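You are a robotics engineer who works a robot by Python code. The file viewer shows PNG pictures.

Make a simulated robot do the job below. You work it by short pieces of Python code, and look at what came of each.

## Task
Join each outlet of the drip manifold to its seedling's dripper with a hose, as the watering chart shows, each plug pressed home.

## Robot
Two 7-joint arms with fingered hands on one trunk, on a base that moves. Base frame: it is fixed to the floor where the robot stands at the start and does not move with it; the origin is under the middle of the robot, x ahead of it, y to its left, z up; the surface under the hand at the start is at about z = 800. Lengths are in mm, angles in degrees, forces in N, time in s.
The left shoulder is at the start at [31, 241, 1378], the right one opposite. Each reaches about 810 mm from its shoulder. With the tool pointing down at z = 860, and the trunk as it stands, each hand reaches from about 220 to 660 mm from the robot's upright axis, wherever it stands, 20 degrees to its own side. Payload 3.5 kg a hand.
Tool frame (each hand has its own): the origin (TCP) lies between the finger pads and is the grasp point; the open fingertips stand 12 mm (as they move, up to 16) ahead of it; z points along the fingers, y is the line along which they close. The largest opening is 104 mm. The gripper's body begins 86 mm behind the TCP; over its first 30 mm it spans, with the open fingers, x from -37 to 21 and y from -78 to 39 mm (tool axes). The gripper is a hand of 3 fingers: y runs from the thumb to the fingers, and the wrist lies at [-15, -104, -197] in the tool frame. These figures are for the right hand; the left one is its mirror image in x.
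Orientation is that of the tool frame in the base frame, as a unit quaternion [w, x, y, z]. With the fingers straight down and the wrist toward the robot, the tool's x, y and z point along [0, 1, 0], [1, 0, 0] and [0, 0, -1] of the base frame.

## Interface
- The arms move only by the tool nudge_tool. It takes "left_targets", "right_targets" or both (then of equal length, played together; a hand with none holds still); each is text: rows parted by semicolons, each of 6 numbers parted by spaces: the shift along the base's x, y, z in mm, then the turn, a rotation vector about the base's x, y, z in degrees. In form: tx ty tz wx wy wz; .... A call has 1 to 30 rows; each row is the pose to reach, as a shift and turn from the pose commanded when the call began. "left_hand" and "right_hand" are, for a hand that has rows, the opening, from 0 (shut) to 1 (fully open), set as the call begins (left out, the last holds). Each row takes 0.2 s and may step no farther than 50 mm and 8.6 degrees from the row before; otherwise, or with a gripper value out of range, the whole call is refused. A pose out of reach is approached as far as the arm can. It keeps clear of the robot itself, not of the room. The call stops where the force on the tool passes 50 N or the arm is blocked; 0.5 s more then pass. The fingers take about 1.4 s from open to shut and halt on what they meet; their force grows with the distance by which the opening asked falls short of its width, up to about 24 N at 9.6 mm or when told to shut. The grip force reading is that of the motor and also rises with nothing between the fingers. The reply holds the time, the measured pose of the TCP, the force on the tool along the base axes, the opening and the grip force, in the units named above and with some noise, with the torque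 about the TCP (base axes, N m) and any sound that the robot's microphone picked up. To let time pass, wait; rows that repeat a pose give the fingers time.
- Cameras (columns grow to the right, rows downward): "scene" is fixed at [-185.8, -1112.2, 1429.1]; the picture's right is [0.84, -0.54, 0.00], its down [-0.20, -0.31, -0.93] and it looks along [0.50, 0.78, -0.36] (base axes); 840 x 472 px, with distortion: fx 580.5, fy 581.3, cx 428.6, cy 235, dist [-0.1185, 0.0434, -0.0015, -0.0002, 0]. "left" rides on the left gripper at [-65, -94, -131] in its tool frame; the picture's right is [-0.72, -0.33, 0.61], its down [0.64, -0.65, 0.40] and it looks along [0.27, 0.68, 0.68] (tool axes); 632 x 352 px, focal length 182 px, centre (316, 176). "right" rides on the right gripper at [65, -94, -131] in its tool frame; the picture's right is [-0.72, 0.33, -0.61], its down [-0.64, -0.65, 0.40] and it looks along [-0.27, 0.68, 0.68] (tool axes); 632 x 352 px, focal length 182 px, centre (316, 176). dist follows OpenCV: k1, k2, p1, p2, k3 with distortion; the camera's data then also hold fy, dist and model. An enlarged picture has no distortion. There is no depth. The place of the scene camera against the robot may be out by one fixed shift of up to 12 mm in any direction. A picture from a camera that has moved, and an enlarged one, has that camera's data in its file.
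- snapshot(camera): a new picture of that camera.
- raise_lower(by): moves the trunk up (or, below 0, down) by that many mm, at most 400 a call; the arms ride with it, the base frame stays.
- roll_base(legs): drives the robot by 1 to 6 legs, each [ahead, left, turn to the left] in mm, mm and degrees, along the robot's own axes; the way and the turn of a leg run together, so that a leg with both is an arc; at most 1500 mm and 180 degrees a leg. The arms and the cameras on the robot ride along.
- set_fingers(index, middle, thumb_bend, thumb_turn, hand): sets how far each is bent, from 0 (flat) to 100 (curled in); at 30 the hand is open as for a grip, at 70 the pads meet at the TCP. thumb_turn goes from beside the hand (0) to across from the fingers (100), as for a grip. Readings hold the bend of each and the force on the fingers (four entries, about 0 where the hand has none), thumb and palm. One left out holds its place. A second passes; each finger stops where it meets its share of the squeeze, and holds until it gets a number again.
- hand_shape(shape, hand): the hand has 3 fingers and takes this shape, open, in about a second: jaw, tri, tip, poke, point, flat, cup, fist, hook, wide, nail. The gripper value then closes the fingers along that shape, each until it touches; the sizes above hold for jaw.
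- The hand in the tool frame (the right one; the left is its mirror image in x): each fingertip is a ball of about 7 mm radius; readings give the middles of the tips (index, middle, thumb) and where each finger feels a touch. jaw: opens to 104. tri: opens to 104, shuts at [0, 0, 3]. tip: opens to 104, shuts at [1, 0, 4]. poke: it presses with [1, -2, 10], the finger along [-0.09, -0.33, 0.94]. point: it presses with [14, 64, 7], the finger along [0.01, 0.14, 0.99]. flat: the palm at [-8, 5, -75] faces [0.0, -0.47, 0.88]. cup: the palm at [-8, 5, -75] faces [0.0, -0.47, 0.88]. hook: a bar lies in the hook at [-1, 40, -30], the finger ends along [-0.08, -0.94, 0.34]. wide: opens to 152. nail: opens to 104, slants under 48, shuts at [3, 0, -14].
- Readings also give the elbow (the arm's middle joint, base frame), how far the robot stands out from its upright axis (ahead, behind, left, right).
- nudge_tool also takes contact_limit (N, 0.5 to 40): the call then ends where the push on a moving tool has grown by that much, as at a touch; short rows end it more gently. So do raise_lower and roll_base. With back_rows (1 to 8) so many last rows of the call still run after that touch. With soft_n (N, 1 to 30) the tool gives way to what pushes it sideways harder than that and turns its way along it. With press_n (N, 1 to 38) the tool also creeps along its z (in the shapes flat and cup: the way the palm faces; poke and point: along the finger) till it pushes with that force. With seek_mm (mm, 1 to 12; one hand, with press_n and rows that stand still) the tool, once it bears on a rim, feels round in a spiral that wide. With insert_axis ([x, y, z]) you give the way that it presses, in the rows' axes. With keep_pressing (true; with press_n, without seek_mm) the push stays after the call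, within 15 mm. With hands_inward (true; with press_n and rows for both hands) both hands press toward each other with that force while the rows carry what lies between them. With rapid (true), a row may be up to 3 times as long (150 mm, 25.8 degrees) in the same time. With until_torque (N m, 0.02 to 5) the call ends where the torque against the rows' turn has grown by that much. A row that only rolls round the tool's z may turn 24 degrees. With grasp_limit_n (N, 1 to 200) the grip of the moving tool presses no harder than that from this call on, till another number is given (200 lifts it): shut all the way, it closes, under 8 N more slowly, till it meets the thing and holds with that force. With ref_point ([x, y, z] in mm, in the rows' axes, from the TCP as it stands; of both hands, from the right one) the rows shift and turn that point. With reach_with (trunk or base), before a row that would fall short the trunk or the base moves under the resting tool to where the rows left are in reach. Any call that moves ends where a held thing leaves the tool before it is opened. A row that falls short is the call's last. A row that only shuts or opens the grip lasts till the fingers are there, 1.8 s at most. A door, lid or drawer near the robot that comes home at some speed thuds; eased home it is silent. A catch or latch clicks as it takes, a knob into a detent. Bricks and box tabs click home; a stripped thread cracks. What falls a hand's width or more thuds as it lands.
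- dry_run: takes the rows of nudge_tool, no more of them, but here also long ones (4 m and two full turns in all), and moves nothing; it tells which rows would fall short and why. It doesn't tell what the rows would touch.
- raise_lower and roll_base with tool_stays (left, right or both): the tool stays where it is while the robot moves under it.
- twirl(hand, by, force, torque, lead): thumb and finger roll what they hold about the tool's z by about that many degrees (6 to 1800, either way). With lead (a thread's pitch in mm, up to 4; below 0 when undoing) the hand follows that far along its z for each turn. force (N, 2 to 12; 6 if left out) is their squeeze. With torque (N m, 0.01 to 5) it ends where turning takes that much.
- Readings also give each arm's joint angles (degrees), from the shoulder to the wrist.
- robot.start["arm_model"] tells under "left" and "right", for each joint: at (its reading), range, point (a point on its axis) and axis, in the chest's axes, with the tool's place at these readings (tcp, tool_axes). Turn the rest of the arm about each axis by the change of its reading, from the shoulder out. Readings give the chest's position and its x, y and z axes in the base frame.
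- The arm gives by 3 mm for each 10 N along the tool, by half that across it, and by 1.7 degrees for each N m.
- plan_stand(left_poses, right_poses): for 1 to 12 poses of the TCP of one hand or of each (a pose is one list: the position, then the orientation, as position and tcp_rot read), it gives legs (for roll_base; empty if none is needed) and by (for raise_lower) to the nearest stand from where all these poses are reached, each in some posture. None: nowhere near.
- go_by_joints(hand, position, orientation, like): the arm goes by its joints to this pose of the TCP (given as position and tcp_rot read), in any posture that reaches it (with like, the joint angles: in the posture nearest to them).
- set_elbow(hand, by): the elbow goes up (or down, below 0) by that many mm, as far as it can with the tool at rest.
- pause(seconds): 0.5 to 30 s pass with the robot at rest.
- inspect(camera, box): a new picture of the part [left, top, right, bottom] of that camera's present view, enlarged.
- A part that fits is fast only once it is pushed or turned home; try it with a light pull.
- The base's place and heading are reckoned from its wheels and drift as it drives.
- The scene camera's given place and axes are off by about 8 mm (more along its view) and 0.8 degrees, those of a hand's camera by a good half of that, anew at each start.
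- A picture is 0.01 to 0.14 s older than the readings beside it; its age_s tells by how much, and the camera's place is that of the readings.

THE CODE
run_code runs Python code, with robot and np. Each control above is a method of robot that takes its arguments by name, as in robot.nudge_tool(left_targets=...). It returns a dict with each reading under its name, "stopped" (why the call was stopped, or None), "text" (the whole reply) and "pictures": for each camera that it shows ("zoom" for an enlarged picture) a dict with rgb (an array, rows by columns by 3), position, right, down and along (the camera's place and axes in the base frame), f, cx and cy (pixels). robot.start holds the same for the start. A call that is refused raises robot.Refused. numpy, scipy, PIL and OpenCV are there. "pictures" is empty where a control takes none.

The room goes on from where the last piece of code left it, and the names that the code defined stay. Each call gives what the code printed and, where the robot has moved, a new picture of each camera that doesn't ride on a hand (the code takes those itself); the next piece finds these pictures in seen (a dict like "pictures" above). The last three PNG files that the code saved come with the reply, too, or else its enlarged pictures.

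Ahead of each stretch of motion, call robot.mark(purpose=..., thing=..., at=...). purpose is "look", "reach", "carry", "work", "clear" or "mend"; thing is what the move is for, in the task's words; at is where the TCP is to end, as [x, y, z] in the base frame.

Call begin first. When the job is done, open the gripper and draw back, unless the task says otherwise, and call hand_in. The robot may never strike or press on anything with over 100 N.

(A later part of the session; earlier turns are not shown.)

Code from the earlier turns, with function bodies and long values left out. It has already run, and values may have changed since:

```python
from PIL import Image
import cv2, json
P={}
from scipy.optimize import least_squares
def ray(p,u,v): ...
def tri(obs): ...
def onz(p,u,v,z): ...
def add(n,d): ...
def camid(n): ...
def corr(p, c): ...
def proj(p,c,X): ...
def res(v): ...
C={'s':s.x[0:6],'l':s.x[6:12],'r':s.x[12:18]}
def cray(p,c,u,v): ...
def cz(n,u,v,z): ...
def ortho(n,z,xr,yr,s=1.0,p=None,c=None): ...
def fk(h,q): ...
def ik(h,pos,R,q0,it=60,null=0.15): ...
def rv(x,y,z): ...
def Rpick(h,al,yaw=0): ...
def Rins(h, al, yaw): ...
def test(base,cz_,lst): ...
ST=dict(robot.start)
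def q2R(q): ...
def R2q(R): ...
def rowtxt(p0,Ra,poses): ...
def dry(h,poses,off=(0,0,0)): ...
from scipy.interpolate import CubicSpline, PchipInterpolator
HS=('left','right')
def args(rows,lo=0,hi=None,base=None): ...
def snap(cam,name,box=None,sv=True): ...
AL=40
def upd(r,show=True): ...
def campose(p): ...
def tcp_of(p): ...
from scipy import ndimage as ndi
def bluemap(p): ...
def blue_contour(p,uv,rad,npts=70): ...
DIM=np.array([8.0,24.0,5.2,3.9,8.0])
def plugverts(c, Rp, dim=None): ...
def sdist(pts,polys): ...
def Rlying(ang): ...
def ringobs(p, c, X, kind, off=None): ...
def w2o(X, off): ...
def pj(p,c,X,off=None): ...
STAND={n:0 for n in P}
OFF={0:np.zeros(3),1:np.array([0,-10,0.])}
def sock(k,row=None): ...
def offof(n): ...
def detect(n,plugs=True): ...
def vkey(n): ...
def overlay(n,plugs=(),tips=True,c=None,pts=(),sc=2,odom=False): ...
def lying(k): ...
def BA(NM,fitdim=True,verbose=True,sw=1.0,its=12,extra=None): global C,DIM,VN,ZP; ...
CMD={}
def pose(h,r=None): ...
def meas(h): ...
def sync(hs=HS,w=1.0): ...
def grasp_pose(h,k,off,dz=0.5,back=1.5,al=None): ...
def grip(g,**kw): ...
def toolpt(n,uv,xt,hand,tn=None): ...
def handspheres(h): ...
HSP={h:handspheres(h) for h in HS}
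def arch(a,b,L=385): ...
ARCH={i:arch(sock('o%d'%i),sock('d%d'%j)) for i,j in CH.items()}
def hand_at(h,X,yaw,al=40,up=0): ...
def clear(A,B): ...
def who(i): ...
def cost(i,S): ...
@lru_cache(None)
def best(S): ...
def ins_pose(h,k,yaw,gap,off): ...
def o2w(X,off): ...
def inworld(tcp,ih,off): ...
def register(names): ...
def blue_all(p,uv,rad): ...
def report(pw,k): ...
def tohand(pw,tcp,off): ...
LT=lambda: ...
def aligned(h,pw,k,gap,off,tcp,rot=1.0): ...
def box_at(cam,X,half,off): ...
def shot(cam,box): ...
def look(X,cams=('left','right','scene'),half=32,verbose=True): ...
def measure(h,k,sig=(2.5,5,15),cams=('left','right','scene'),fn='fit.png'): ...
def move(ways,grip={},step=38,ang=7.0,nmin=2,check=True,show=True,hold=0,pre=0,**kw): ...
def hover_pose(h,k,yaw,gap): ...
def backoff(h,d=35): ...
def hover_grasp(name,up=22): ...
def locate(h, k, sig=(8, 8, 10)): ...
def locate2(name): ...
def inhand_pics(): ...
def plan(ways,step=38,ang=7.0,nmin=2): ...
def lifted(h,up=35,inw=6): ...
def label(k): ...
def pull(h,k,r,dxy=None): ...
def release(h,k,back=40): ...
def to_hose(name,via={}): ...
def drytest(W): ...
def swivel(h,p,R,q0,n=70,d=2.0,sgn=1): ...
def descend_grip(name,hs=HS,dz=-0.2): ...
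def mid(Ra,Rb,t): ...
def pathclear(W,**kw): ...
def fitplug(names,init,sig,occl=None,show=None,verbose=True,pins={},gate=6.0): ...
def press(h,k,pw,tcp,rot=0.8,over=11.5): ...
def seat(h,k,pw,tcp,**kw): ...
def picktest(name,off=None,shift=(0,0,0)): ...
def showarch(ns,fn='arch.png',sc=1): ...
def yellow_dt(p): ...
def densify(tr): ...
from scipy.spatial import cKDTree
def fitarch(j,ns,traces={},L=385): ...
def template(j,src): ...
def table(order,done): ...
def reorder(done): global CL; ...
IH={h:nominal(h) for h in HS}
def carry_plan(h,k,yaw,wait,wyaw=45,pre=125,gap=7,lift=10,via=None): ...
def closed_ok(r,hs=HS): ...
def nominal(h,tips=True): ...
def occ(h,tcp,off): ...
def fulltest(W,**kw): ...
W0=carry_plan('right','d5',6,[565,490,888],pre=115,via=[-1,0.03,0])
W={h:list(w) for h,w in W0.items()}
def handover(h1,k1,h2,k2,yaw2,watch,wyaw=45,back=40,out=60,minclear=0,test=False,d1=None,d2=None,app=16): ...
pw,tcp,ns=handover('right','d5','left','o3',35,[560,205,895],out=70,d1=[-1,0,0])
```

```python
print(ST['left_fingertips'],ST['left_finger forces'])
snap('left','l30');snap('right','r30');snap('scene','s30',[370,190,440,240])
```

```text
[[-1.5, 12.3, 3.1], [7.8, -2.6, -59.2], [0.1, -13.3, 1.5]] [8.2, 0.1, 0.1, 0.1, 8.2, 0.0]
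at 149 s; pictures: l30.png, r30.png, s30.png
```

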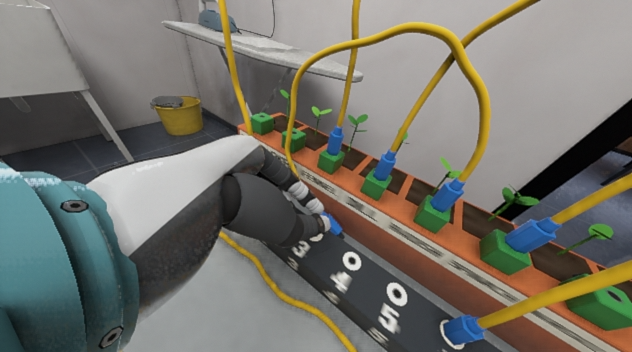

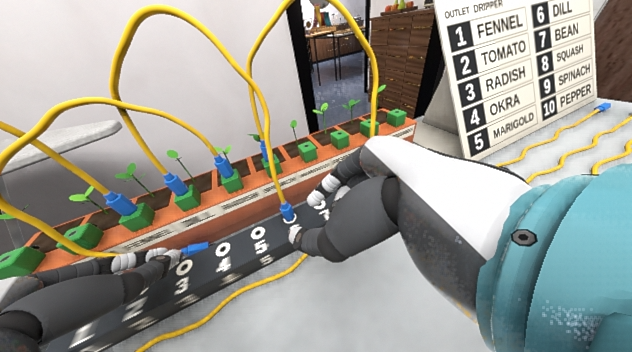

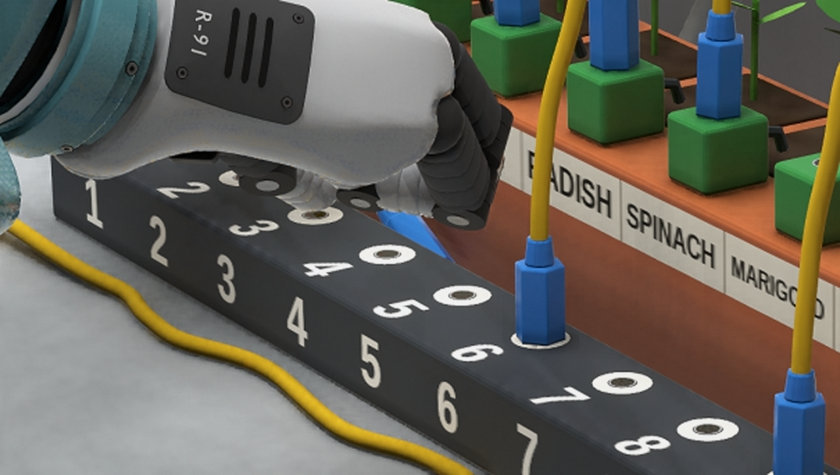

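```python
snap('left','l31',[265,150,400,260]);snap('right','r31',[40,195,250,300]);snap('left','l32',[240,0,520,240])
for n in ('l30','r30','s30','l31','r31','l32'): STAND[n]=1
print(register(['l30','l31','l32']),register(['r30','r31']),register(['s30']))
```

```text
(array([ 0.5409007 ,  0.08322641, -0.17857659, -0.03442241,  0.11089637,
       -0.05336254]), 2, np.float64(0.16975627681593536)) (array([ 0.1285317 , -0.29050615,  0.12932687,  0.06521904,  0.0752556 ,
        0.08969567]), 6, np.float64(0.4503381179986608)) (array([-6.40902699e-01, -1.43846932e-01,  6.98735339e-01, -1.24092344e-04,
        1.20230005e-02,  9.36215310e-03]), 4, np.float64(0.08884636236690417))
at 149 s; pictures: l31.png, r31.png, l32.png
```

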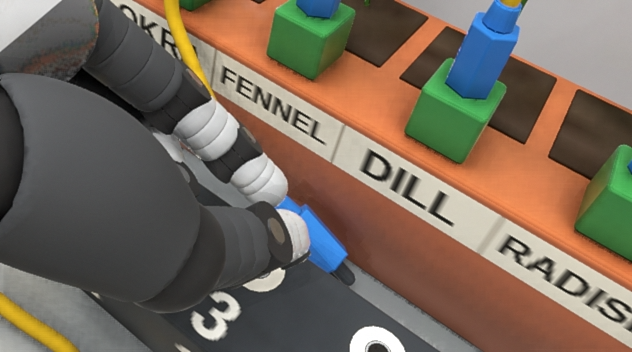

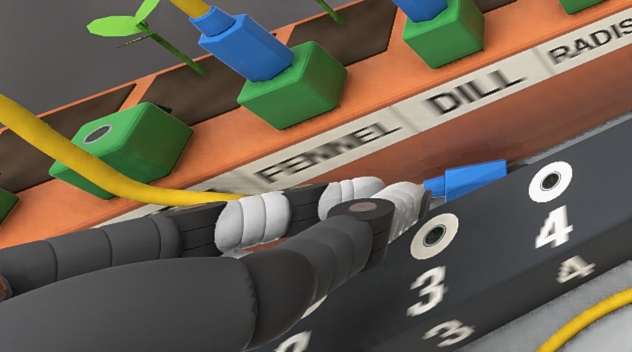

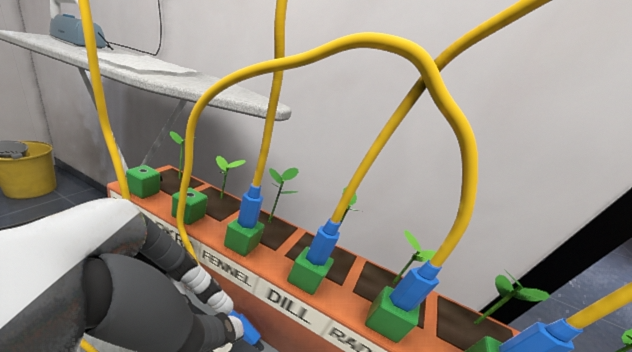

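```python
def wray(n,u,v):
    p=P[n];o,d=cray(p,p.get('c',C[p['cam'][0]]),u,v);off=offof(n)
    if off is not None: o=o2w(o,off)[0];d=rv(0,0,-off[2])@d
    return o,d
def wtri(obs):
    A=np.zeros((3,3));b=np.zeros(3);rs=[wray(*o) for o in obs]
    for o,d in rs: M=np.eye(3)-np.outer(d,d);A+=M;b+=M@o
    X=np.linalg.solve(A,b);return X,[round(np.linalg.norm(np.cross(X-o,d)),1) for o,d in rs]
f_,e=wtri([('l31',336,261),('r31',506,178)]);print(f_.round(1),e)
b_,e=wtri([('l31',301,218),('r31',447,186)]);print(b_.round(1),e)
def frame(z,x=(1,0,0)):
    z=np.array(z,float)/np.linalg.norm(z);x=np.array(x,float);x-=z*(x@z);x/=np.linalg.norm(x);return np.array([x,np.cross(z,x),z]).T
pf=fitplug(['l31','r31','s30'],((f_+b_)/2,frame(f_-b_)),(5,15,30),None,show=['fit.png'],gate=9);print(pf[0].round(1),pf[1][:,2].round(2))
for n,uvs in (('l31',[(560,330),(420,330)]),):pass
print('planter face',wtri([('l31',340,145),('r31',411,113)]))
def zpt(n,u,v,z): o,d=wray(n,u,v);return (o+d*(z-o[2])/d[2]).round(1)
print('manifold back edge',zpt('l31',400,325,830.9),zpt('r31',570,150,830.9),'planter foot',zpt('l31',440,330,802.3),'manifold front',zpt('s30',380,366,830.9))
snap('scene','s31',[355,125,455,215]);STAND['s31']=1;register(['s31'])
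```

```text
[657.6 349.1 807.8] [np.float64(1.6), np.float64(1.6)]
[653.8 366.9 823.3] [np.float64(1.4), np.float64(1.4)]
 fit d [  1.4   1.3  -1.1 -10.5  -2.8   8. ] sd [0.5 0.2 0.5 2.  1.3 1.1] cost 25.6 [('l31', 90), ('r31', 90), ('s30', 90)]
[657.1 359.3 814.5] [ 0.09 -0.86 -0.51]
planter face (array([669.23552094, 365.24594085, 855.46167023]), [np.float64(0.9), np.float64(0.9)])
manifold back edge [636.2 317.6 830.9] [634.1 310.  830.9] planter foot [664.4 303.5 802.3] manifold front [570.5 233.9 830.9]
at 149 s; pictures: fit.png, s31.png
```

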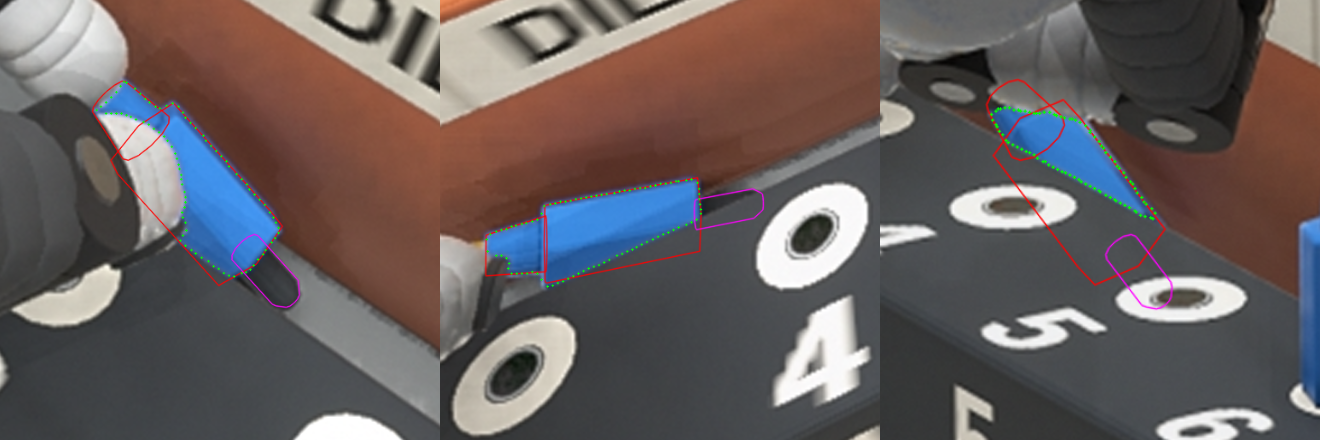

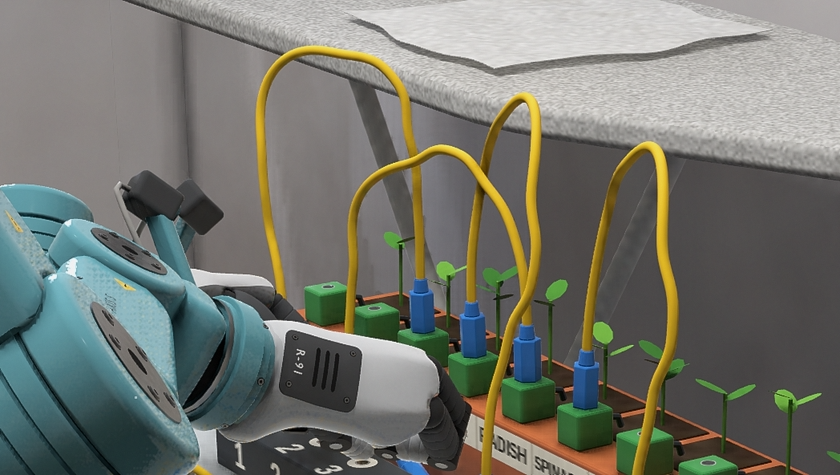

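```python
def fitcurve(X0,ta,tb,ns,traces,L=385,N=33,scs=(0.01,10,5,3)):
    X0=np.array(X0,float);a=X0[0];b=X0[-1]
    s=np.r_[0,np.cumsum(np.linalg.norm(np.diff(X0,axis=0),axis=1))];X0=CubicSpline(s,X0)(np.linspace(0,s[-1],N))
    DT={n:yellow_dt(P[n]) for n in ns if n not in traces};TR={n:densify(t) for n,t in traces.items()}
    def f(x,sc):
        X=np.vstack([a,x.reshape(-1,3),b]);Xe=np.vstack([a+np.array(ta)*L/(N-1),X,b+np.array(tb)*L/(N-1)]);r=[]
        seg=np.linalg.norm(np.diff(X,axis=0),axis=1);r.append((seg-seg.mean())/0.3);r.append([(seg.sum()-L)/4]);r.append((np.diff(Xe,2,axis=0)/2.5).ravel());r.append((np.diff(Xe,3,axis=0)/2).ravel())
        for n in ns:
            p=P[n];c=p.get('c',C[p['cam'][0]]);o,Rc=corr(p,c);z=np.maximum((w2o(X,offof(n))-o)@Rc[:,2],20);uv=pj(p,c,X,offof(n));k=p['f']/z
            if n in TR:
                M=np.linspace(0,N-1,1500);uvd=np.stack([np.interp(M,np.arange(N),uv[:,i]) for i in range(2)],1)
                r.append(cKDTree(uvd).query(TR[n][::10])[0]/k.mean()/0.8)
            else:
                H,W=DT[n].shape;ins=(uv[:,0]>0)&(uv[:,0]<W-1)&(uv[:,1]>0)&(uv[:,1]<H-1)&(z>25)
                d=ndi.map_coordinates(DT[n],[uv[:,1],uv[:,0]],order=1,mode='nearest')/k/sc
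                r.append(np.where(ins,np.sqrt(d*d/(1+d*d))*sc/2.5,0.3*min(sc,4)/2.5))
        return np.concatenate(r)
    x=X0[1:-1].ravel()
    for sc in scs: so=least_squares(f,x,args=(sc,),max_nfev=30,diff_step=3e-4);x=so.x
    return np.vstack([a,x.reshape(-1,3),b]),so.cost
a_=pf[0]-pf[1][:,2]*(DIM[1]/2+DIM[4])
tr={'s31':[(349,330),(353,270),(353,210),(368,180),(410,162),(440,149),(470,163),(500,205),(519,250),(525,310)],
    'l32':[(195,262),(183,225),(188,180),(193,115),(225,85),(290,62),(365,40),(420,55),(445,100),(468,150),(464,220),(436,266)],
    'r31':[(235,196),(180,197),(130,190),(70,155),(5,110)]}
HX,cst=fitcurve([a_,(650,420,865),(648,435,940),(660,380,1005),(680,300,1000),sock('d5')+[0,0,32]],pf[1][:,2],(0,0,-1),['s31','l32','r31','r30'],tr)
print(cst,HX.round().astype(int).tolist())
ARCH[3]=np.vstack([np.c_[CubicSpline(np.arange(33),HX)(np.linspace(0,32,60)),np.full(60,2.5)],ARCH[3][64:]])
DONE=[1,9,6,3];showarch(['l32','r30'],'a1.png');showarch(['s31'],'a2.png')
```

```text
53.919643689453416 [[655, 377, 825], [655, 387, 832], [655, 397, 839], [655, 406, 847], [655, 415, 855], [656, 424, 863], [656, 433, 872], [657, 439, 883], [659, 442, 894], [662, 443, 906], [664, 443, 918], [665, 443, 931], [665, 442, 943], [664, 441, 955], [663, 436, 966], [663, 428, 976], [664, 418, 983], [666, 407, 989], [668, 396, 994], [671, 385, 999], [674, 375, 1005], [676, 364, 1009], [679, 352, 1011], [681, 340, 1010], [683, 329, 1004], [685, 319, 997], [686, 310, 989], [686, 301, 981], [686, 293, 971], [685, 287, 960], [684, 282, 949], [684, 280, 937], [684, 279, 925]]
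at 149 s; pictures: a1.png, a2.png
```

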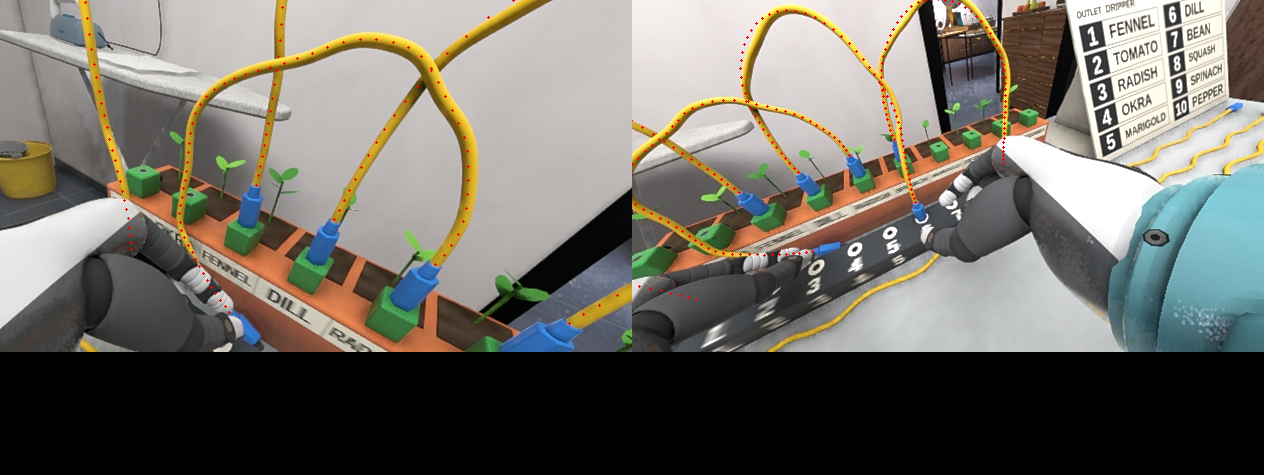

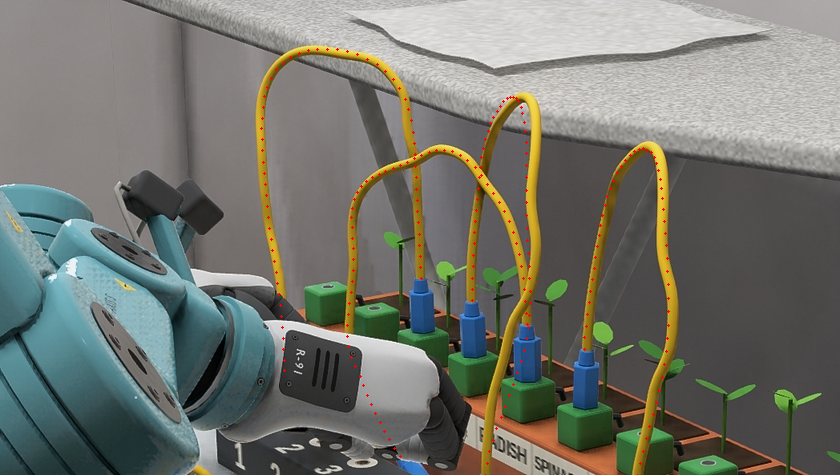

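```python
def crop_pinch(n,sz=300):
    p=P[n];h=p['cam'];tp,Rt=tcp_of(p);uv=proj(p,C[h[0]],tp+Rt@np.array([0,0,4.]))[0];k=p['f']/172;hw=24*k
    M=np.array([[sz/2/hw,0,sz/2-uv[0]*sz/2/hw],[0,sz/2/hw,sz/2-uv[1]*sz/2/hw]])
    im=cv2.warpAffine(np.asarray(p['rgb']).astype(np.uint8),M,(sz,sz),flags=cv2.INTER_CUBIC);cv2.putText(im,n,(5,20),0,0.6,(255,0,0),2);cv2.drawMarker(im,(sz//2,sz//2),(0,255,0));return im
ln=[n for n in P if n[0]=='l' and n[1:].isdigit() and int(n[1:])>349];print(ln)
sel=['l354','l356','l363','l376','l384','l389']
sel=[n for n in sel if n in P]
Image.fromarray(np.vstack([np.hstack([crop_pinch(n) for n in (sel+sel)[:4]]),np.hstack([crop_pinch(n) for n in ['l384','l389','l297','l209']])])).save('seq.png')
for n in sel: print(n,P[n]['st']['time_s'],P[n]['st']['left_fingertips'],P[n]['st']['left_finger forces'])
```

```text
['l352', 'l354', 'l356', 'l358', 'l359', 'l360', 'l361', 'l362', 'l363', 'l371', 'l372', 'l373', 'l374', 'l375', 'l376', 'l384', 'l385', 'l386', 'l387', 'l388', 'l389']
l354 127.1 [[-0.9, 10.9, 1.9], [7.9, -3.1, -58.0], [0.0, -13.8, 1.1]] [19.6, 0.0, 0.0, 0.1, 19.5, 0.1]
l356 127.7 [[-1.0, 10.7, 3.7], [7.8, -2.6, -59.2], [0.8, -11.2, 2.9]] [20.2, 0.0, 0.1, 0.1, 20.5, 0.0]
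l363 133.2 [[-1.5, 12.3, 3.1], [7.8, -2.6, -59.2], [1.1, -12.9, 2.2]] [8.7, 0.0, 0.1, 0.0, 8.7, 0.0]
l376 138.4 [[-1.5, 12.3, 3.1], [7.8, -2.6, -59.2], [-1.0, -12.8, 1.3]] [8.5, 0.1, 0.1, 0.0, 8.5, 0.0]
l384 143.8 [[-1.5, 12.3, 3.1], [7.8, -2.6, -59.2], [0.1, -13.3, 1.5]] [8.2, 0.1, 0.1, 0.1, 8.2, 0.0]
l389 143.8 [[-1.5, 12.3, 3.1], [7.8, -2.6, -59.2], [0.1, -13.3, 1.5]] [8.2, 0.1, 0.1, 0.1, 8.2, 0.0]
at 149 s; pictures: seq.png
```

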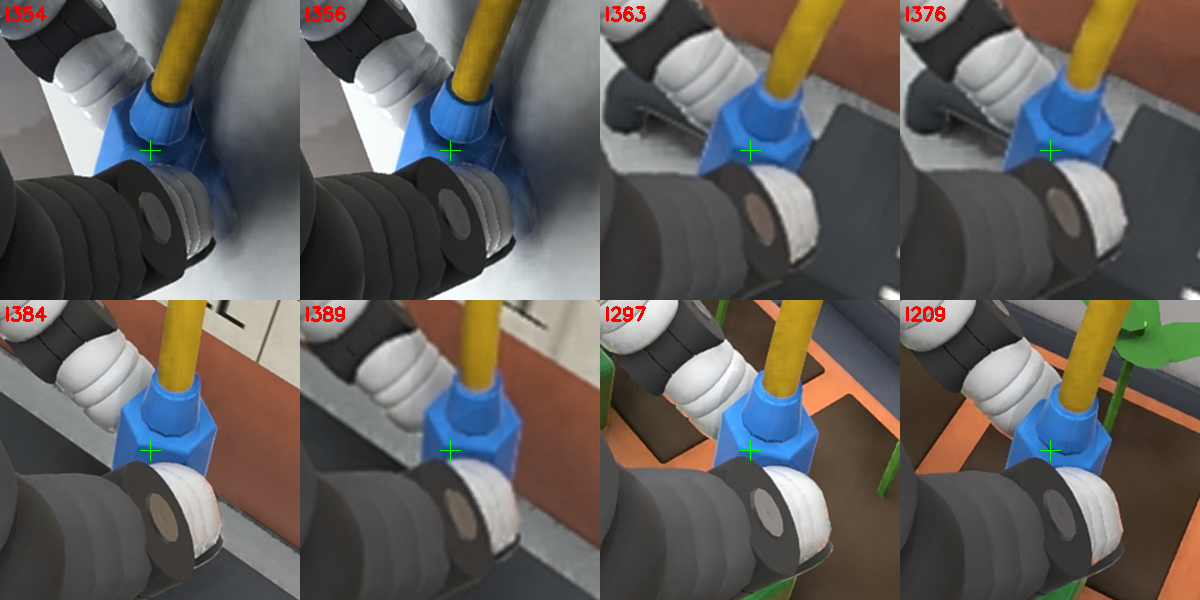

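```python
def has(n): return n in P
rows_=[['l18','l106','l145','l153'],['r208','r220','r233','r241'],['r283','r295','r321','r329'],['r357','r364','r377','r377']]
print([[has(n) for n in r_] for r_ in rows_])
Image.fromarray(np.vstack([np.hstack([crop_pinch(n,260) if has(n) else np.zeros((260,260,3),np.uint8) for n in r_]) for r_ in rows_])).save('seq.png')
for r_ in rows_:
    for n in r_:
        if has(n): h=P[n]['cam'];s_=P[n]['st'];print(n,s_['time_s'],s_[h+'_fingertips'][0],s_[h+'_fingertips'][2],s_[h+'_finger forces'][0],s_[h+'_gripper_force'],s_[h+'_bend'])
for n in ['l354','l356','l363','l376','l384']: s_=P[n]['st'];print(n,s_['left_gripper_force'],s_['left_bend'])
```

```text
[[True, True, True, True], [True, True, True, True], [True, True, True, True], [True, True, True, True]]
l18 24.6 [0.2, 11.6, 4.5] [0.5, -12.0, 3.0] 16.5 21.9 [65.0, 94.0, 67.0, 100.0]
l106 33.5 [0.2, 11.6, 4.5] [0.5, -12.0, 3.0] 11.0 10.6 [65.0, 100.0, 67.0, 100.0]
l145 40.0 [-1.8, 13.3, 4.1] [-0.7, -12.4, 4.2] 10.8 11.0 [65.0, 100.0, 68.0, 100.0]
l153 44.3 [-1.8, 13.3, 4.1] [-0.8, -12.9, 2.2] 10.5 10.7 [65.0, 100.0, 68.0, 100.0]
r208 60.6 [1.9, 11.2, 3.9] [-0.3, -13.1, 3.3] 20.4 24.0 [66.0, 94.0, 66.0, 100.0]
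r220 66.1 [1.2, 11.0, 4.5] [-0.3, -13.1, 3.3] 11.2 11.3 [66.0, 100.0, 66.0, 100.0]
r233 70.0 [1.2, 11.0, 4.5] [-0.3, -13.1, 3.3] 11.1 10.8 [66.0, 100.0, 66.0, 100.0]
r241 76.3 [1.2, 11.0, 4.5] [-0.3, -13.1, 3.3] 11.2 10.2 [66.0, 100.0, 66.0, 100.0]
r283 97.5 [-0.4, 13.8, 3.4] [-0.6, -10.8, 3.1] 10.0 11.2 [64.0, 100.0, 66.0, 100.0]
r295 102.4 [-0.4, 13.8, 3.4] [-1.5, -11.4, 2.1] 9.9 11.4 [65.0, 100.0, 66.0, 100.0]
r321 106.8 [-0.7, 12.4, 4.1] [-0.4, -11.8, 3.2] 9.5 11.0 [65.0, 100.0, 67.0, 100.0]
r329 111.5 [-0.7, 12.4, 4.1] [-1.1, -11.9, 2.6] 9.2 11.5 [65.0, 100.0, 67.0, 100.0]
r357 127.7 [0.8, 6.7, 4.6] [-1.3, -17.0, 3.4] 27.3 24.3 [68.0, 97.0, 63.0, 100.0]
r364 133.2 [1.0, 8.5, 5.6] [0.3, -15.7, 2.8] 14.9 10.4 [67.0, 100.0, 63.0, 100.0]
r377 138.4 [0.0, 5.2, 3.7] [1.2, -15.7, 3.8] 22.0 24.3 [70.0, 100.0, 63.0, 100.0]
r377 138.4 [0.0, 5.2, 3.7] [1.2, -15.7, 3.8] 22.0 24.3 [70.0, 100.0, 63.0, 100.0]
l354 23.4 [69.0, 100.0, 63.0, 100.0]
l356 24.3 [68.0, 100.0, 64.0, 100.0]
l363 10.4 [67.0, 100.0, 65.0, 100.0]
l376 11.4 [67.0, 100.0, 65.0, 100.0]
l384 10.7 [67.0, 100.0, 65.0, 100.0]
at 149 s; pictures: seq.png
```

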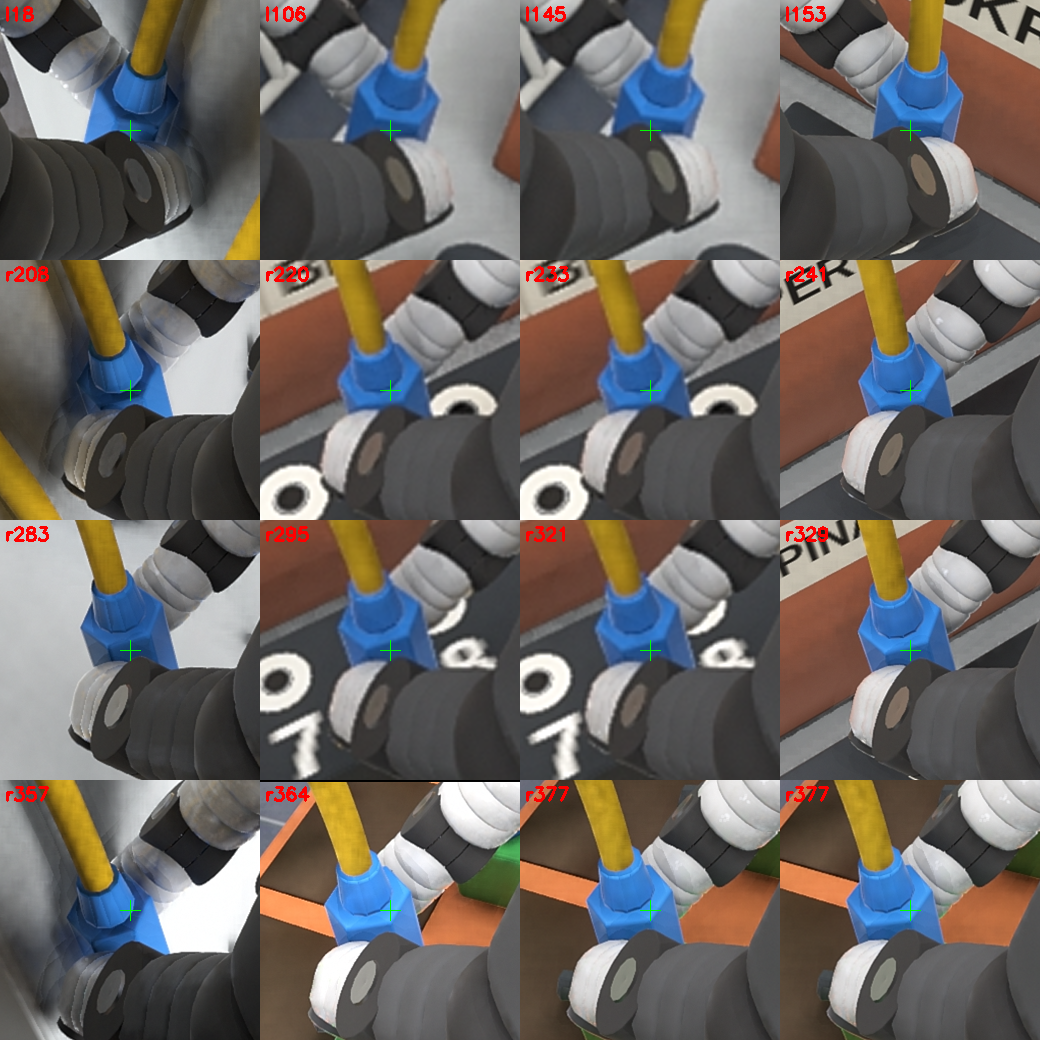

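```python
BOX=[(np.array([591,15,790.]),np.array([636,492,831.])),(np.array([665,-45,790.]),np.array([760,545,872.])),(np.array([350,-520,700.]),np.array([800,580,802.3]))]
BOX+=[(sock('d%d'%i)-[11,11,25],sock('d%d'%i)+[11,11,0]) for i in range(1,11)]+[(sock('d%d'%i)+[22,-12,-20],sock('d%d'%i)+[46,12,38]) for i in range(1,11)]
def boxclear(S,boxes=None):
    return min((np.linalg.norm(np.maximum(np.maximum(lo-S[:,:3],S[:,:3]-hi),0),axis=1)-S[:,3]).min() for lo,hi in (boxes or BOX))
def handS(h,p,R,opening=10):
    S=HSP[h].copy();w=np.clip(1+S[:,2]/90,0,1);S[:,1]+=w*np.where(S[:,1]<-5,-1,1)*(opening-9)/2;S[:,:3]=S[:,:3]@R.T+p;return S
HD=CubicSpline(np.arange(33),HX);res_=[]
for h in HS:
  for i in np.arange(1.5,13,1.0):
    X=HD(i);t=HD(i,1);t/=np.linalg.norm(t);own=ARCH[3][np.linalg.norm(ARCH[3][:,:3]-X,axis=1)>22]
    for yaw in range(-20,95,10):
      for al in (10,25,40,55):
        z=Rins(h,al,yaw)[:,2];y0=Rins(h,al,yaw)[:,1];y=np.cross(z,t)
        if np.linalg.norm(y)<0.6: continue
        y/=np.linalg.norm(y);y*=np.sign(y@y0);R=np.array([np.cross(y,z),y,z]).T
        S=handS(h,X-R@np.array([0,0,3.0]),R,20)
        c=min(boxclear(S),min(clear(S,ARCH[j]) for j in (1,6,9)),clear(S,own),clear(S,ARCH[3][60:]))
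        res_.append((round(c,1),h,i*12,yaw,al,round(np.degrees(np.arccos(y@y0))),X.round().tolist(),R))
for h in HS:
    for i in np.arange(1.5,13,1.0):
        o=sorted([r_ for r_ in res_ if r_[1]==h and r_[2]==i*12],key=lambda r_:-r_[0])[:3];print([(float(r_[0]),)+r_[1:6] for r_ in o],o[0][6] if o else '')
```

```text
[(-8.0, 'left', np.float64(18.0), 40, 55, 82), (-8.5, 'left', np.float64(18.0), 0, 55, 67), (-8.5, 'left', np.float64(18.0), 10, 55, 74)] [655.0, 392.0, 835.0]
[(-4.5, 'left', np.float64(30.0), 30, 40, 70), (-5.6, 'left', np.float64(30.0), 20, 40, 66), (-6.6, 'left', np.float64(30.0), 10, 40, 62)] [655.0, 402.0, 843.0]
[(-5.4, 'left', np.float64(42.0), 20, 40, 63), (-6.6, 'left', np.float64(42.0), -10, 25, 47), (-6.6, 'left', np.float64(42.0), 10, 40, 59)] [655.0, 411.0, 851.0]
[(-4.7, 'left', np.float64(54.0), 0, 25, 47), (-6.4, 'left', np.float64(54.0), 10, 25, 50), (-6.5, 'left', np.float64(54.0), -10, 25, 45)] [656.0, 420.0, 859.0]
[(-0.9, 'left', np.float64(66.0), -20, 10, 41), (-1.4, 'left', np.float64(66.0), -10, 25, 44), (-2.2, 'left', np.float64(66.0), 0, 40, 51)] [656.0, 429.0, 868.0]
[(-0.4, 'left', np.float64(78.0), -20, 40, 31), (-1.1, 'left', np.float64(78.0), -20, 25, 29), (-1.9, 'left', np.float64(78.0), -20, 10, 29)] [656.0, 436.0, 877.0]
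[(-2.5, 'left', np.float64(90.0), 50, 40, 26), (-3.0, 'left', np.float64(90.0), -20, 40, 10), (-3.2, 'left', np.float64(90.0), 40, 10, 20)] [658.0, 441.0, 888.0]
[(-0.4, 'left', np.float64(102.0), -20, 40, 1), (-0.6, 'left', np.float64(102.0), -20, 25, 1), (-1.9, 'left', np.float64(102.0), -20, 10, 1)] [661.0, 443.0, 900.0]
[(6.3, 'left', np.float64(114.0), 60, 25, 8), (4.8, 'left', np.float64(114.0), 50, 10, 6), (3.4, 'left', np.float64(114.0), 50, 25, 7)] [663.0, 443.0, 912.0]
[(8.2, 'left', np.float64(126.0), 60, 25, 3), (5.5, 'left', np.float64(126.0), 60, 10, 3), (5.1, 'left', np.float64(126.0), 50, 10, 2)] [665.0, 443.0, 925.0]
[(9.3, 'left', np.float64(138.0), -20, 40, 1), (7.4, 'left', np.float64(138.0), 60, 25, 2), (7.3, 'left', np.float64(138.0), 60, 10, 2)] [665.0, 443.0, 937.0]
[(12.3, 'left', np.float64(150.0), -20, 40, 8), (12.0, 'left', np.float64(150.0), -20, 25, 7), (10.0, 'left', np.float64(150.0), 60, 10, 8)] [664.0, 442.0, 949.0]
[(-8.2, 'right', np.float64(18.0), 20, 55, 53), (-8.5, 'right', np.float64(18.0), -20, 55, 81), (-8.5, 'right', np.float64(18.0), -10, 55, 74)] [655.0, 392.0, 835.0]
[(-5.6, 'right', np.float64(30.0), -20, 40, 66), (-6.6, 'right', np.float64(30.0), -10, 40, 62), (-7.4, 'right', np.float64(30.0), 20, 25, 46)] [655.0, 402.0, 843.0]
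[(-3.0, 'right', np.float64(42.0), -10, 25, 53), (-4.0, 'right', np.float64(42.0), -20, 25, 55), (-4.6, 'right', np.float64(42.0), 0, 25, 51)] [655.0, 411.0, 851.0]
[(-4.9, 'right', np.float64(54.0), 0, 25, 47), (-6.5, 'right', np.float64(54.0), -20, 40, 59), (-6.5, 'right', np.float64(54.0), -10, 25, 50)] [656.0, 420.0, 859.0]
[(-1.8, 'right', np.float64(66.0), 10, 25, 44), (-2.5, 'right', np.float64(66.0), 20, 25, 41), (-2.7, 'right', np.float64(66.0), 0, 40, 51)] [656.0, 429.0, 868.0]
[(3.7, 'right', np.float64(78.0), 40, 10, 22), (2.8, 'right', np.float64(78.0), 40, 25, 21), (1.8, 'right', np.float64(78.0), 30, 40, 26)] [656.0, 436.0, 877.0]
[(3.6, 'right', np.float64(90.0), 50, 55, 1), (3.4, 'right', np.float64(90.0), -10, 10, 17), (3.4, 'right', np.float64(90.0), 50, 40, 1)] [658.0, 441.0, 888.0]
[(3.8, 'right', np.float64(102.0), 50, 55, 11), (3.6, 'right', np.float64(102.0), 50, 40, 9), (3.4, 'right', np.float64(102.0), 40, 40, 7)] [661.0, 443.0, 900.0]
[(7.5, 'right', np.float64(114.0), 40, 25, 6), (7.5, 'right', np.float64(114.0), 40, 40, 7), (6.7, 'right', np.float64(114.0), 40, 10, 6)] [663.0, 443.0, 912.0]
[(11.7, 'right', np.float64(126.0), 40, 25, 4), (9.6, 'right', np.float64(126.0), 40, 10, 3), (9.1, 'right', np.float64(126.0), 40, 40, 4)] [665.0, 443.0, 925.0]
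[(12.7, 'right', np.float64(138.0), 40, 10, 0), (12.0, 'right', np.float64(138.0), 40, 25, 0), (11.6, 'right', np.float64(138.0), 30, 25, 1)] [665.0, 443.0, 937.0]
[(13.8, 'right', np.float64(150.0), 30, 10, 5), (13.4, 'right', np.float64(150.0), 40, 10, 3), (11.9, 'right', np.float64(150.0), 20, 10, 6)] [664.0, 442.0, 949.0]
at 149 s; pictures: none, as the robot has not moved
```

```python
IH['left']=nominal('left',False)
i0=10.3;X=HD(i0);t=HD(i0,1);t/=np.linalg.norm(t);print(X,t)
Rh=Rins('right',35,40);Ph=w2o(X,OFF[1])[0]-Rh@np.array([0,0,2.5]);dh=Rh[:,2]*[1,1,0];dh/=np.linalg.norm(dh)
Rl=Rins('left',AL,50)
DONE=[1,9,6]
for yr,yl,px in ((55,55,570),(65,60,570),(70,70,575)):
    Rh2=Rins('right',40,yr);Rl2=Rins('left',AL,yl)
    W={'right':[([560,330,930],Rh),(Ph-dh*35,Rh),(Ph,Rh),([645,405,1010],Rh),([px,365,995],Rh2),([px,365,995],Rh2)],
       'left':[([560,470,885],Rl),([550,590,885],Rl),([550,590,885],Rl),([550,590,885],Rl),([530,520,870],Rl2),([px-5,375,855],Rl2)]}
    pathclear(W);print(yr,yl,drytest(W))
```

```text
[664.42296174 442.89299165 922.0948434 ] [ 0.0826341  -0.01841168  0.99640986]
 clearance {'right': (np.float64(12.2), 1, [661.0, 435.0, 924.0]), 'left': (np.float64(25.5), 1, [598.0, 387.0, 872.0]), 'hands': 43}
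55 55 every row is in reach
 clearance {'right': (np.float64(12.2), 1, [661.0, 435.0, 924.0]), 'left': (np.float64(25.5), 1, [598.0, 387.0, 872.0]), 'hands': 51}
65 60 every row is in reach
 clearance {'right': (np.float64(12.2), 1, [661.0, 435.0, 924.0]), 'left': (np.float64(25.5), 1, [598.0, 387.0, 872.0]), 'hands': 53}
70 70 every row is in reach
at 149 s; pictures: scene
```

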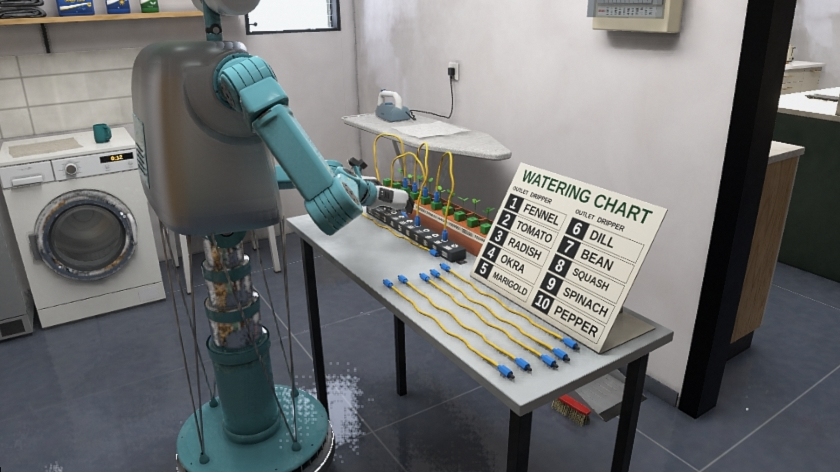

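```python
robot.mark(purpose='mend',thing='loose hose of outlet 3',at=Ph.round().tolist())
sync(w=0.6)
W={'left':[([570,410,882],CMD['left'][1]),([545,520,885],Rl),([552,585,885],Rl),([555,592,885],Rl)],
   'right':[([558,225,900],CMD['right'][1]),([555,300,925],Rh),(Ph-dh*60+[0,0,3],Rh),(Ph-dh*22,Rh)]}
DONE=[1,9,6,3];pathclear(W)
r=move(W,grip={'left':0.26,'right':0.19},step=30)
print(r['right_fingertips'])
nsx=look(X,half=45)
def showpts(ns,pts,fn):
    ims=[]
    for n in ns:
        im=overlay(n,[],tips=True,c=P[n]['c'],pts=pts,sc=1);ims.append(cv2.resize(im,(632,352)))
    Image.fromarray(np.vstack([np.hstack(ims[:2]),np.hstack([ims[-1],ims[-1]*0])])).save(fn)
showpts(nsx,[HD(i) for i in np.arange(7,14,0.5)],'h.png')
```

```text
clearance {'left': (np.float64(31.5), 3, [616.0, 363.0, 865.0]), 'right': (np.float64(12.8), 3, [644.0, 421.0, 924.0]), 'hands': 65}
t 152.2 stop: None base [95.9, 327.7, 0.2]
  left [555.1, 591.3, 883.4] F [-0.7, 0.5, -1.6] w 23.8 g 0.0 q [-1, 50, -30, 113, -12, -36, 126]
  right [646.6, 419.5, 921.7] F [0.0, 1.1, 0.4] w 18.8 g 0.1 q [41, -4, -71, 74, -28, -73, 148]
[[-0.6, 16.6, 4.5], [-9.6, -4.0, -46.4], [0.1, -18.2, 3.0]]
 reg left [0.7, 0.4, -0.1, -0.1, 0.1, 0.0] 9 0.21
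 reg right [-0.0, -0.3, -0.1, -0.0, -0.0, 0.0] 6 0.32
 reg scene [-0.1, -0.1, 0.0, 0.0, 0.0, 0.0] 2 0.09
at 152 s; pictures: scene, h.png
```

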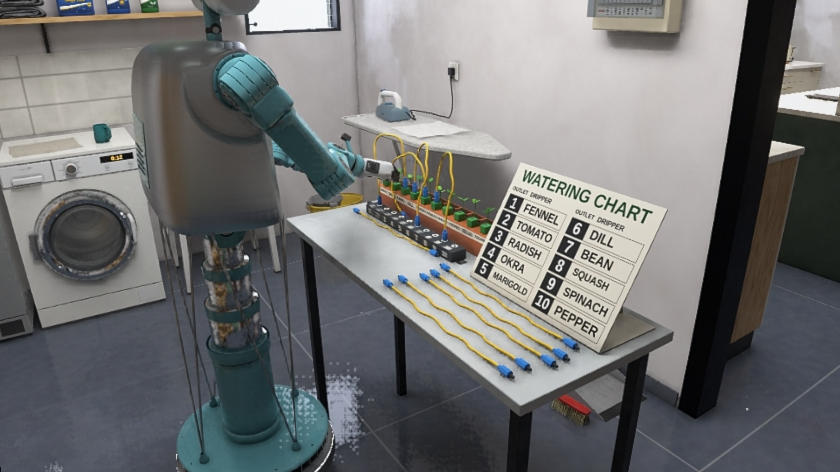

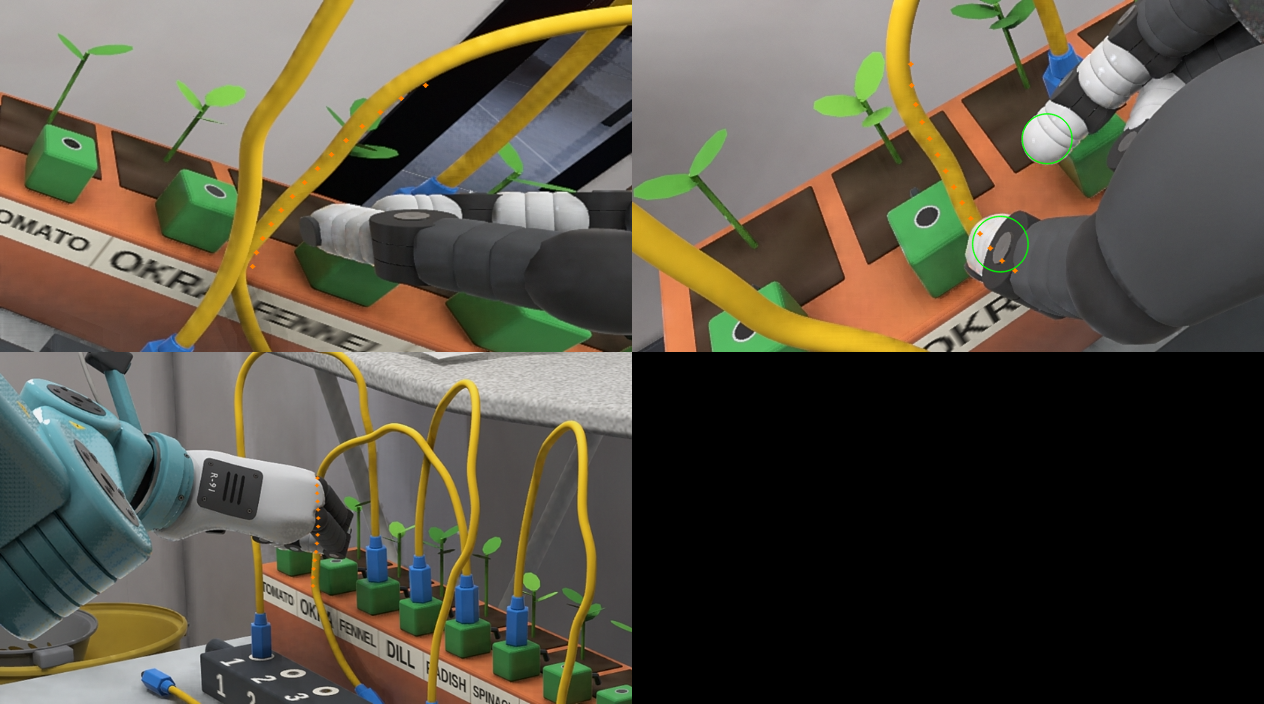

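```python
def ymask(p):
    hsv=cv2.cvtColor(np.asarray(p['rgb']).astype(np.uint8),cv2.COLOR_RGB2HSV);return (hsv[...,0]>=19)&(hsv[...,0]<=29)&(hsv[...,1]>140)&(hsv[...,2]>70)
DI={n:ndi.gaussian_filter(ndi.distance_transform_edt(ymask(P[n])),1.5) for n in nsx[:2]}
def hosept(z,c):
    g=np.arange(-5,5.01,0.2);Xg,Yg=np.meshgrid(g,g);Q=np.stack([Xg.ravel()+c[0],Yg.ravel()+c[1],np.full(Xg.size,z)],1);sc=0
    for n in DI:
        uv=pj(P[n],P[n]['c'],Q,OFF[1]);d=ndi.map_coordinates(DI[n],[uv[:,1],uv[:,0]],order=1);sc=sc+d/d.max()
    return Q[sc.argmax()],sc.max()
for z in (912,922,932): print(hosept(z,X))
Xh=hosept(922,X)[0]
T=np.array(ST['right_fingertips']);e=0.5*(meas('right')[0]+np.array(ST['right_position']))-CMD['right'][0];print(e)
Ph=w2o(Xh,OFF[1])[0]-Rh@np.array([0,-0.5,3.0])-0.8*e
r=move({'right':[(Ph,Rh)]},step=8)
nsx=look(Xh,half=30);showpts(nsx,[Xh],'h.png')
tp,Rt=meas('right');print('hose in tool',Rt.T@(w2o(Xh,OFF[1])[0]-0.5*(tp+np.array(ST['right_position']))))
```

```text
(array([663.82296174, 442.49299165, 912.        ]), np.float64(1.9286252898662442))
(array([663.82296174, 441.89299165, 922.        ]), np.float64(1.8930454471170068))
(array([664.22296174, 442.29299165, 932.        ]), np.float64(1.9724840908886065))
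[ 2.46997304 -1.89345628 -2.2804979 ]
t 153.4 stop: None base [96.0, 327.7, 0.2]
  left [555.3, 591.5, 883.3] F [0.4, 0.5, -0.7] w 23.8 g 0.1 q [-1, 50, -30, 113, -12, -36, 126]
  right [659.1, 435.4, 925.2] F [-0.4, 0.0, 0.8] w 18.8 g 0.1 q [48, -6, -77, 68, -22, -73, 153]
 reg left [0.6, 0.4, -0.1, -0.1, 0.1, 0.0] 8 0.34
 reg right [-0.0, -0.3, -0.3, 0.0, 0.0, 0.0] 6 0.16
 reg scene [-0.1, -0.1, 0.1, 0.0, 0.0, -0.0] 4 0.11
hose in tool [-1.53770159  1.58151639  3.49779338]
at 153 s; pictures: scene, h.png
```

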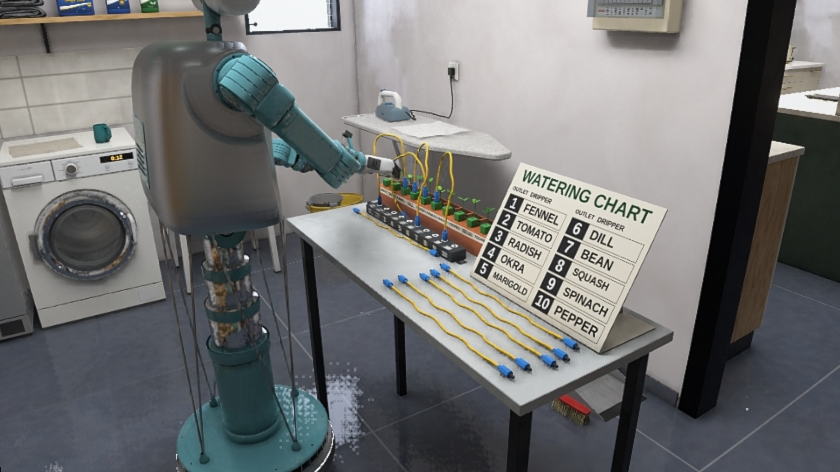

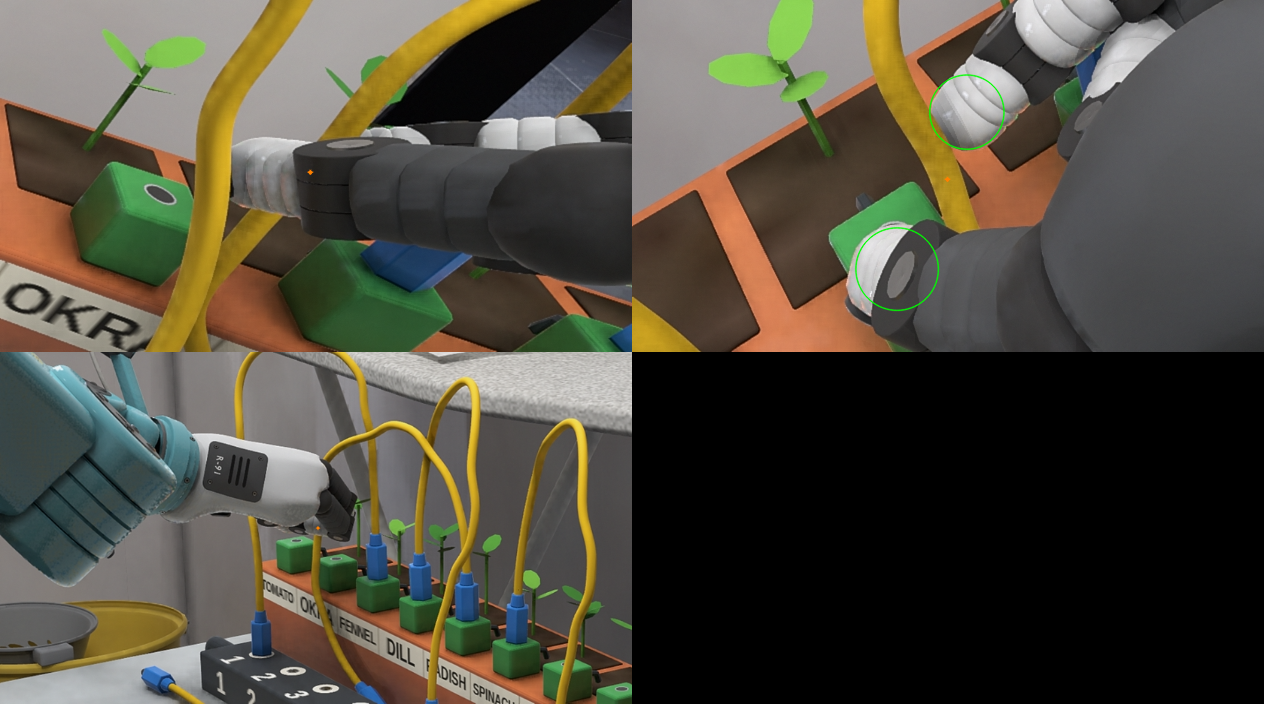

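```python
Z4='; '.join(['0 0 0 0 0 0']*4)
r=upd(robot.nudge_tool(right_targets=Z4,right_hand=0));print(r['right_fingertips'],r['right_finger forces'])
snap('right','rv',[252,175,357,245])
```

```text
t 155.3 stop: None base [96.0, 327.7, 0.2]
  left [555.3, 591.4, 883.5] F [0.4, 0.3, 0.0] w 23.8 g 0.0 q [-1, 50, -30, 113, -12, -36, 126]
  right [659.8, 435.9, 925.2] F [-0.5, -0.5, -0.3] w 0.2 g 24.1 q [47, -6, -77, 68, -22, -73, 153]
[[0.0, 8.5, 4.8], [-8.6, -4.2, -52.1], [-0.1, -7.1, 4.9]] [0.1, 0.0, 0.1, 0.0, 0.1, 0.0]
at 155 s; pictures: scene, rv.png
```

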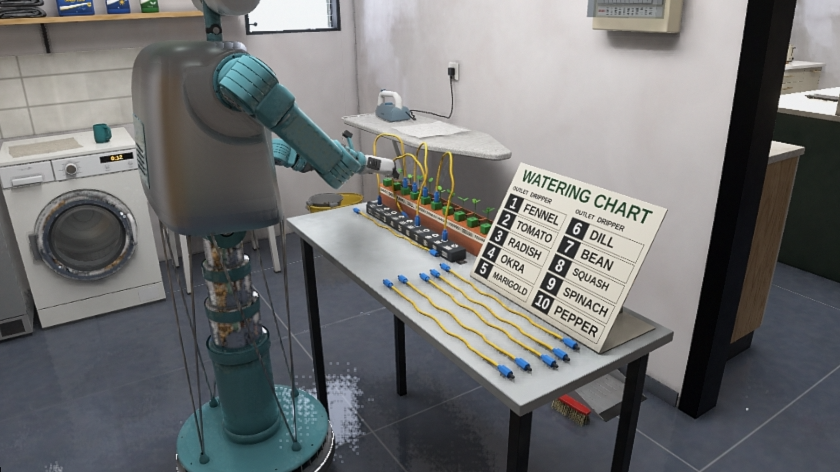

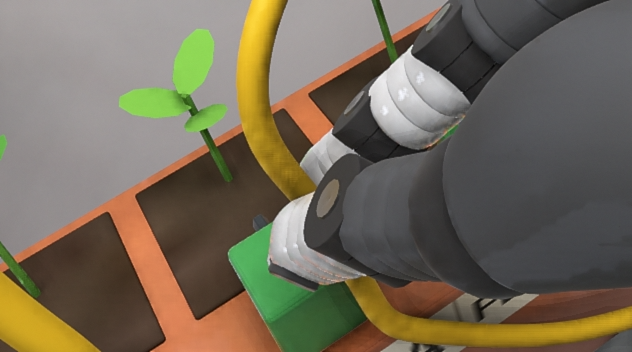

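```python
nsx=look(Xh,half=30);showpts(nsx,[Xh],'h.png')
DI={n:ndi.gaussian_filter(ndi.distance_transform_edt(ymask(P[n])),1.5) for n in nsx[:2]}
for z in (895,905,940,950): print(hosept(z,Xh+[-3,-2,0]))
```

```text
reg left [0.6, 0.3, -0.1, -0.1, 0.1, 0.0] 8 0.3
 reg right [-0.6, -0.2, 0.2, 0.0, -0.1, 0.0] 6 0.17
 reg scene [-0.0, -0.1, -0.0, 0.0, -0.0, -0.0] 4 0.11
(array([663.22296174, 443.69299165, 895.        ]), np.float64(1.3603883032249786))
(array([655.82296174, 444.69299165, 905.        ]), np.float64(1.0))
(array([665.82296174, 444.89299165, 940.        ]), np.float64(2.0))
(array([665.82296174, 444.89299165, 950.        ]), np.float64(2.0))
at 155 s; pictures: h.png
```

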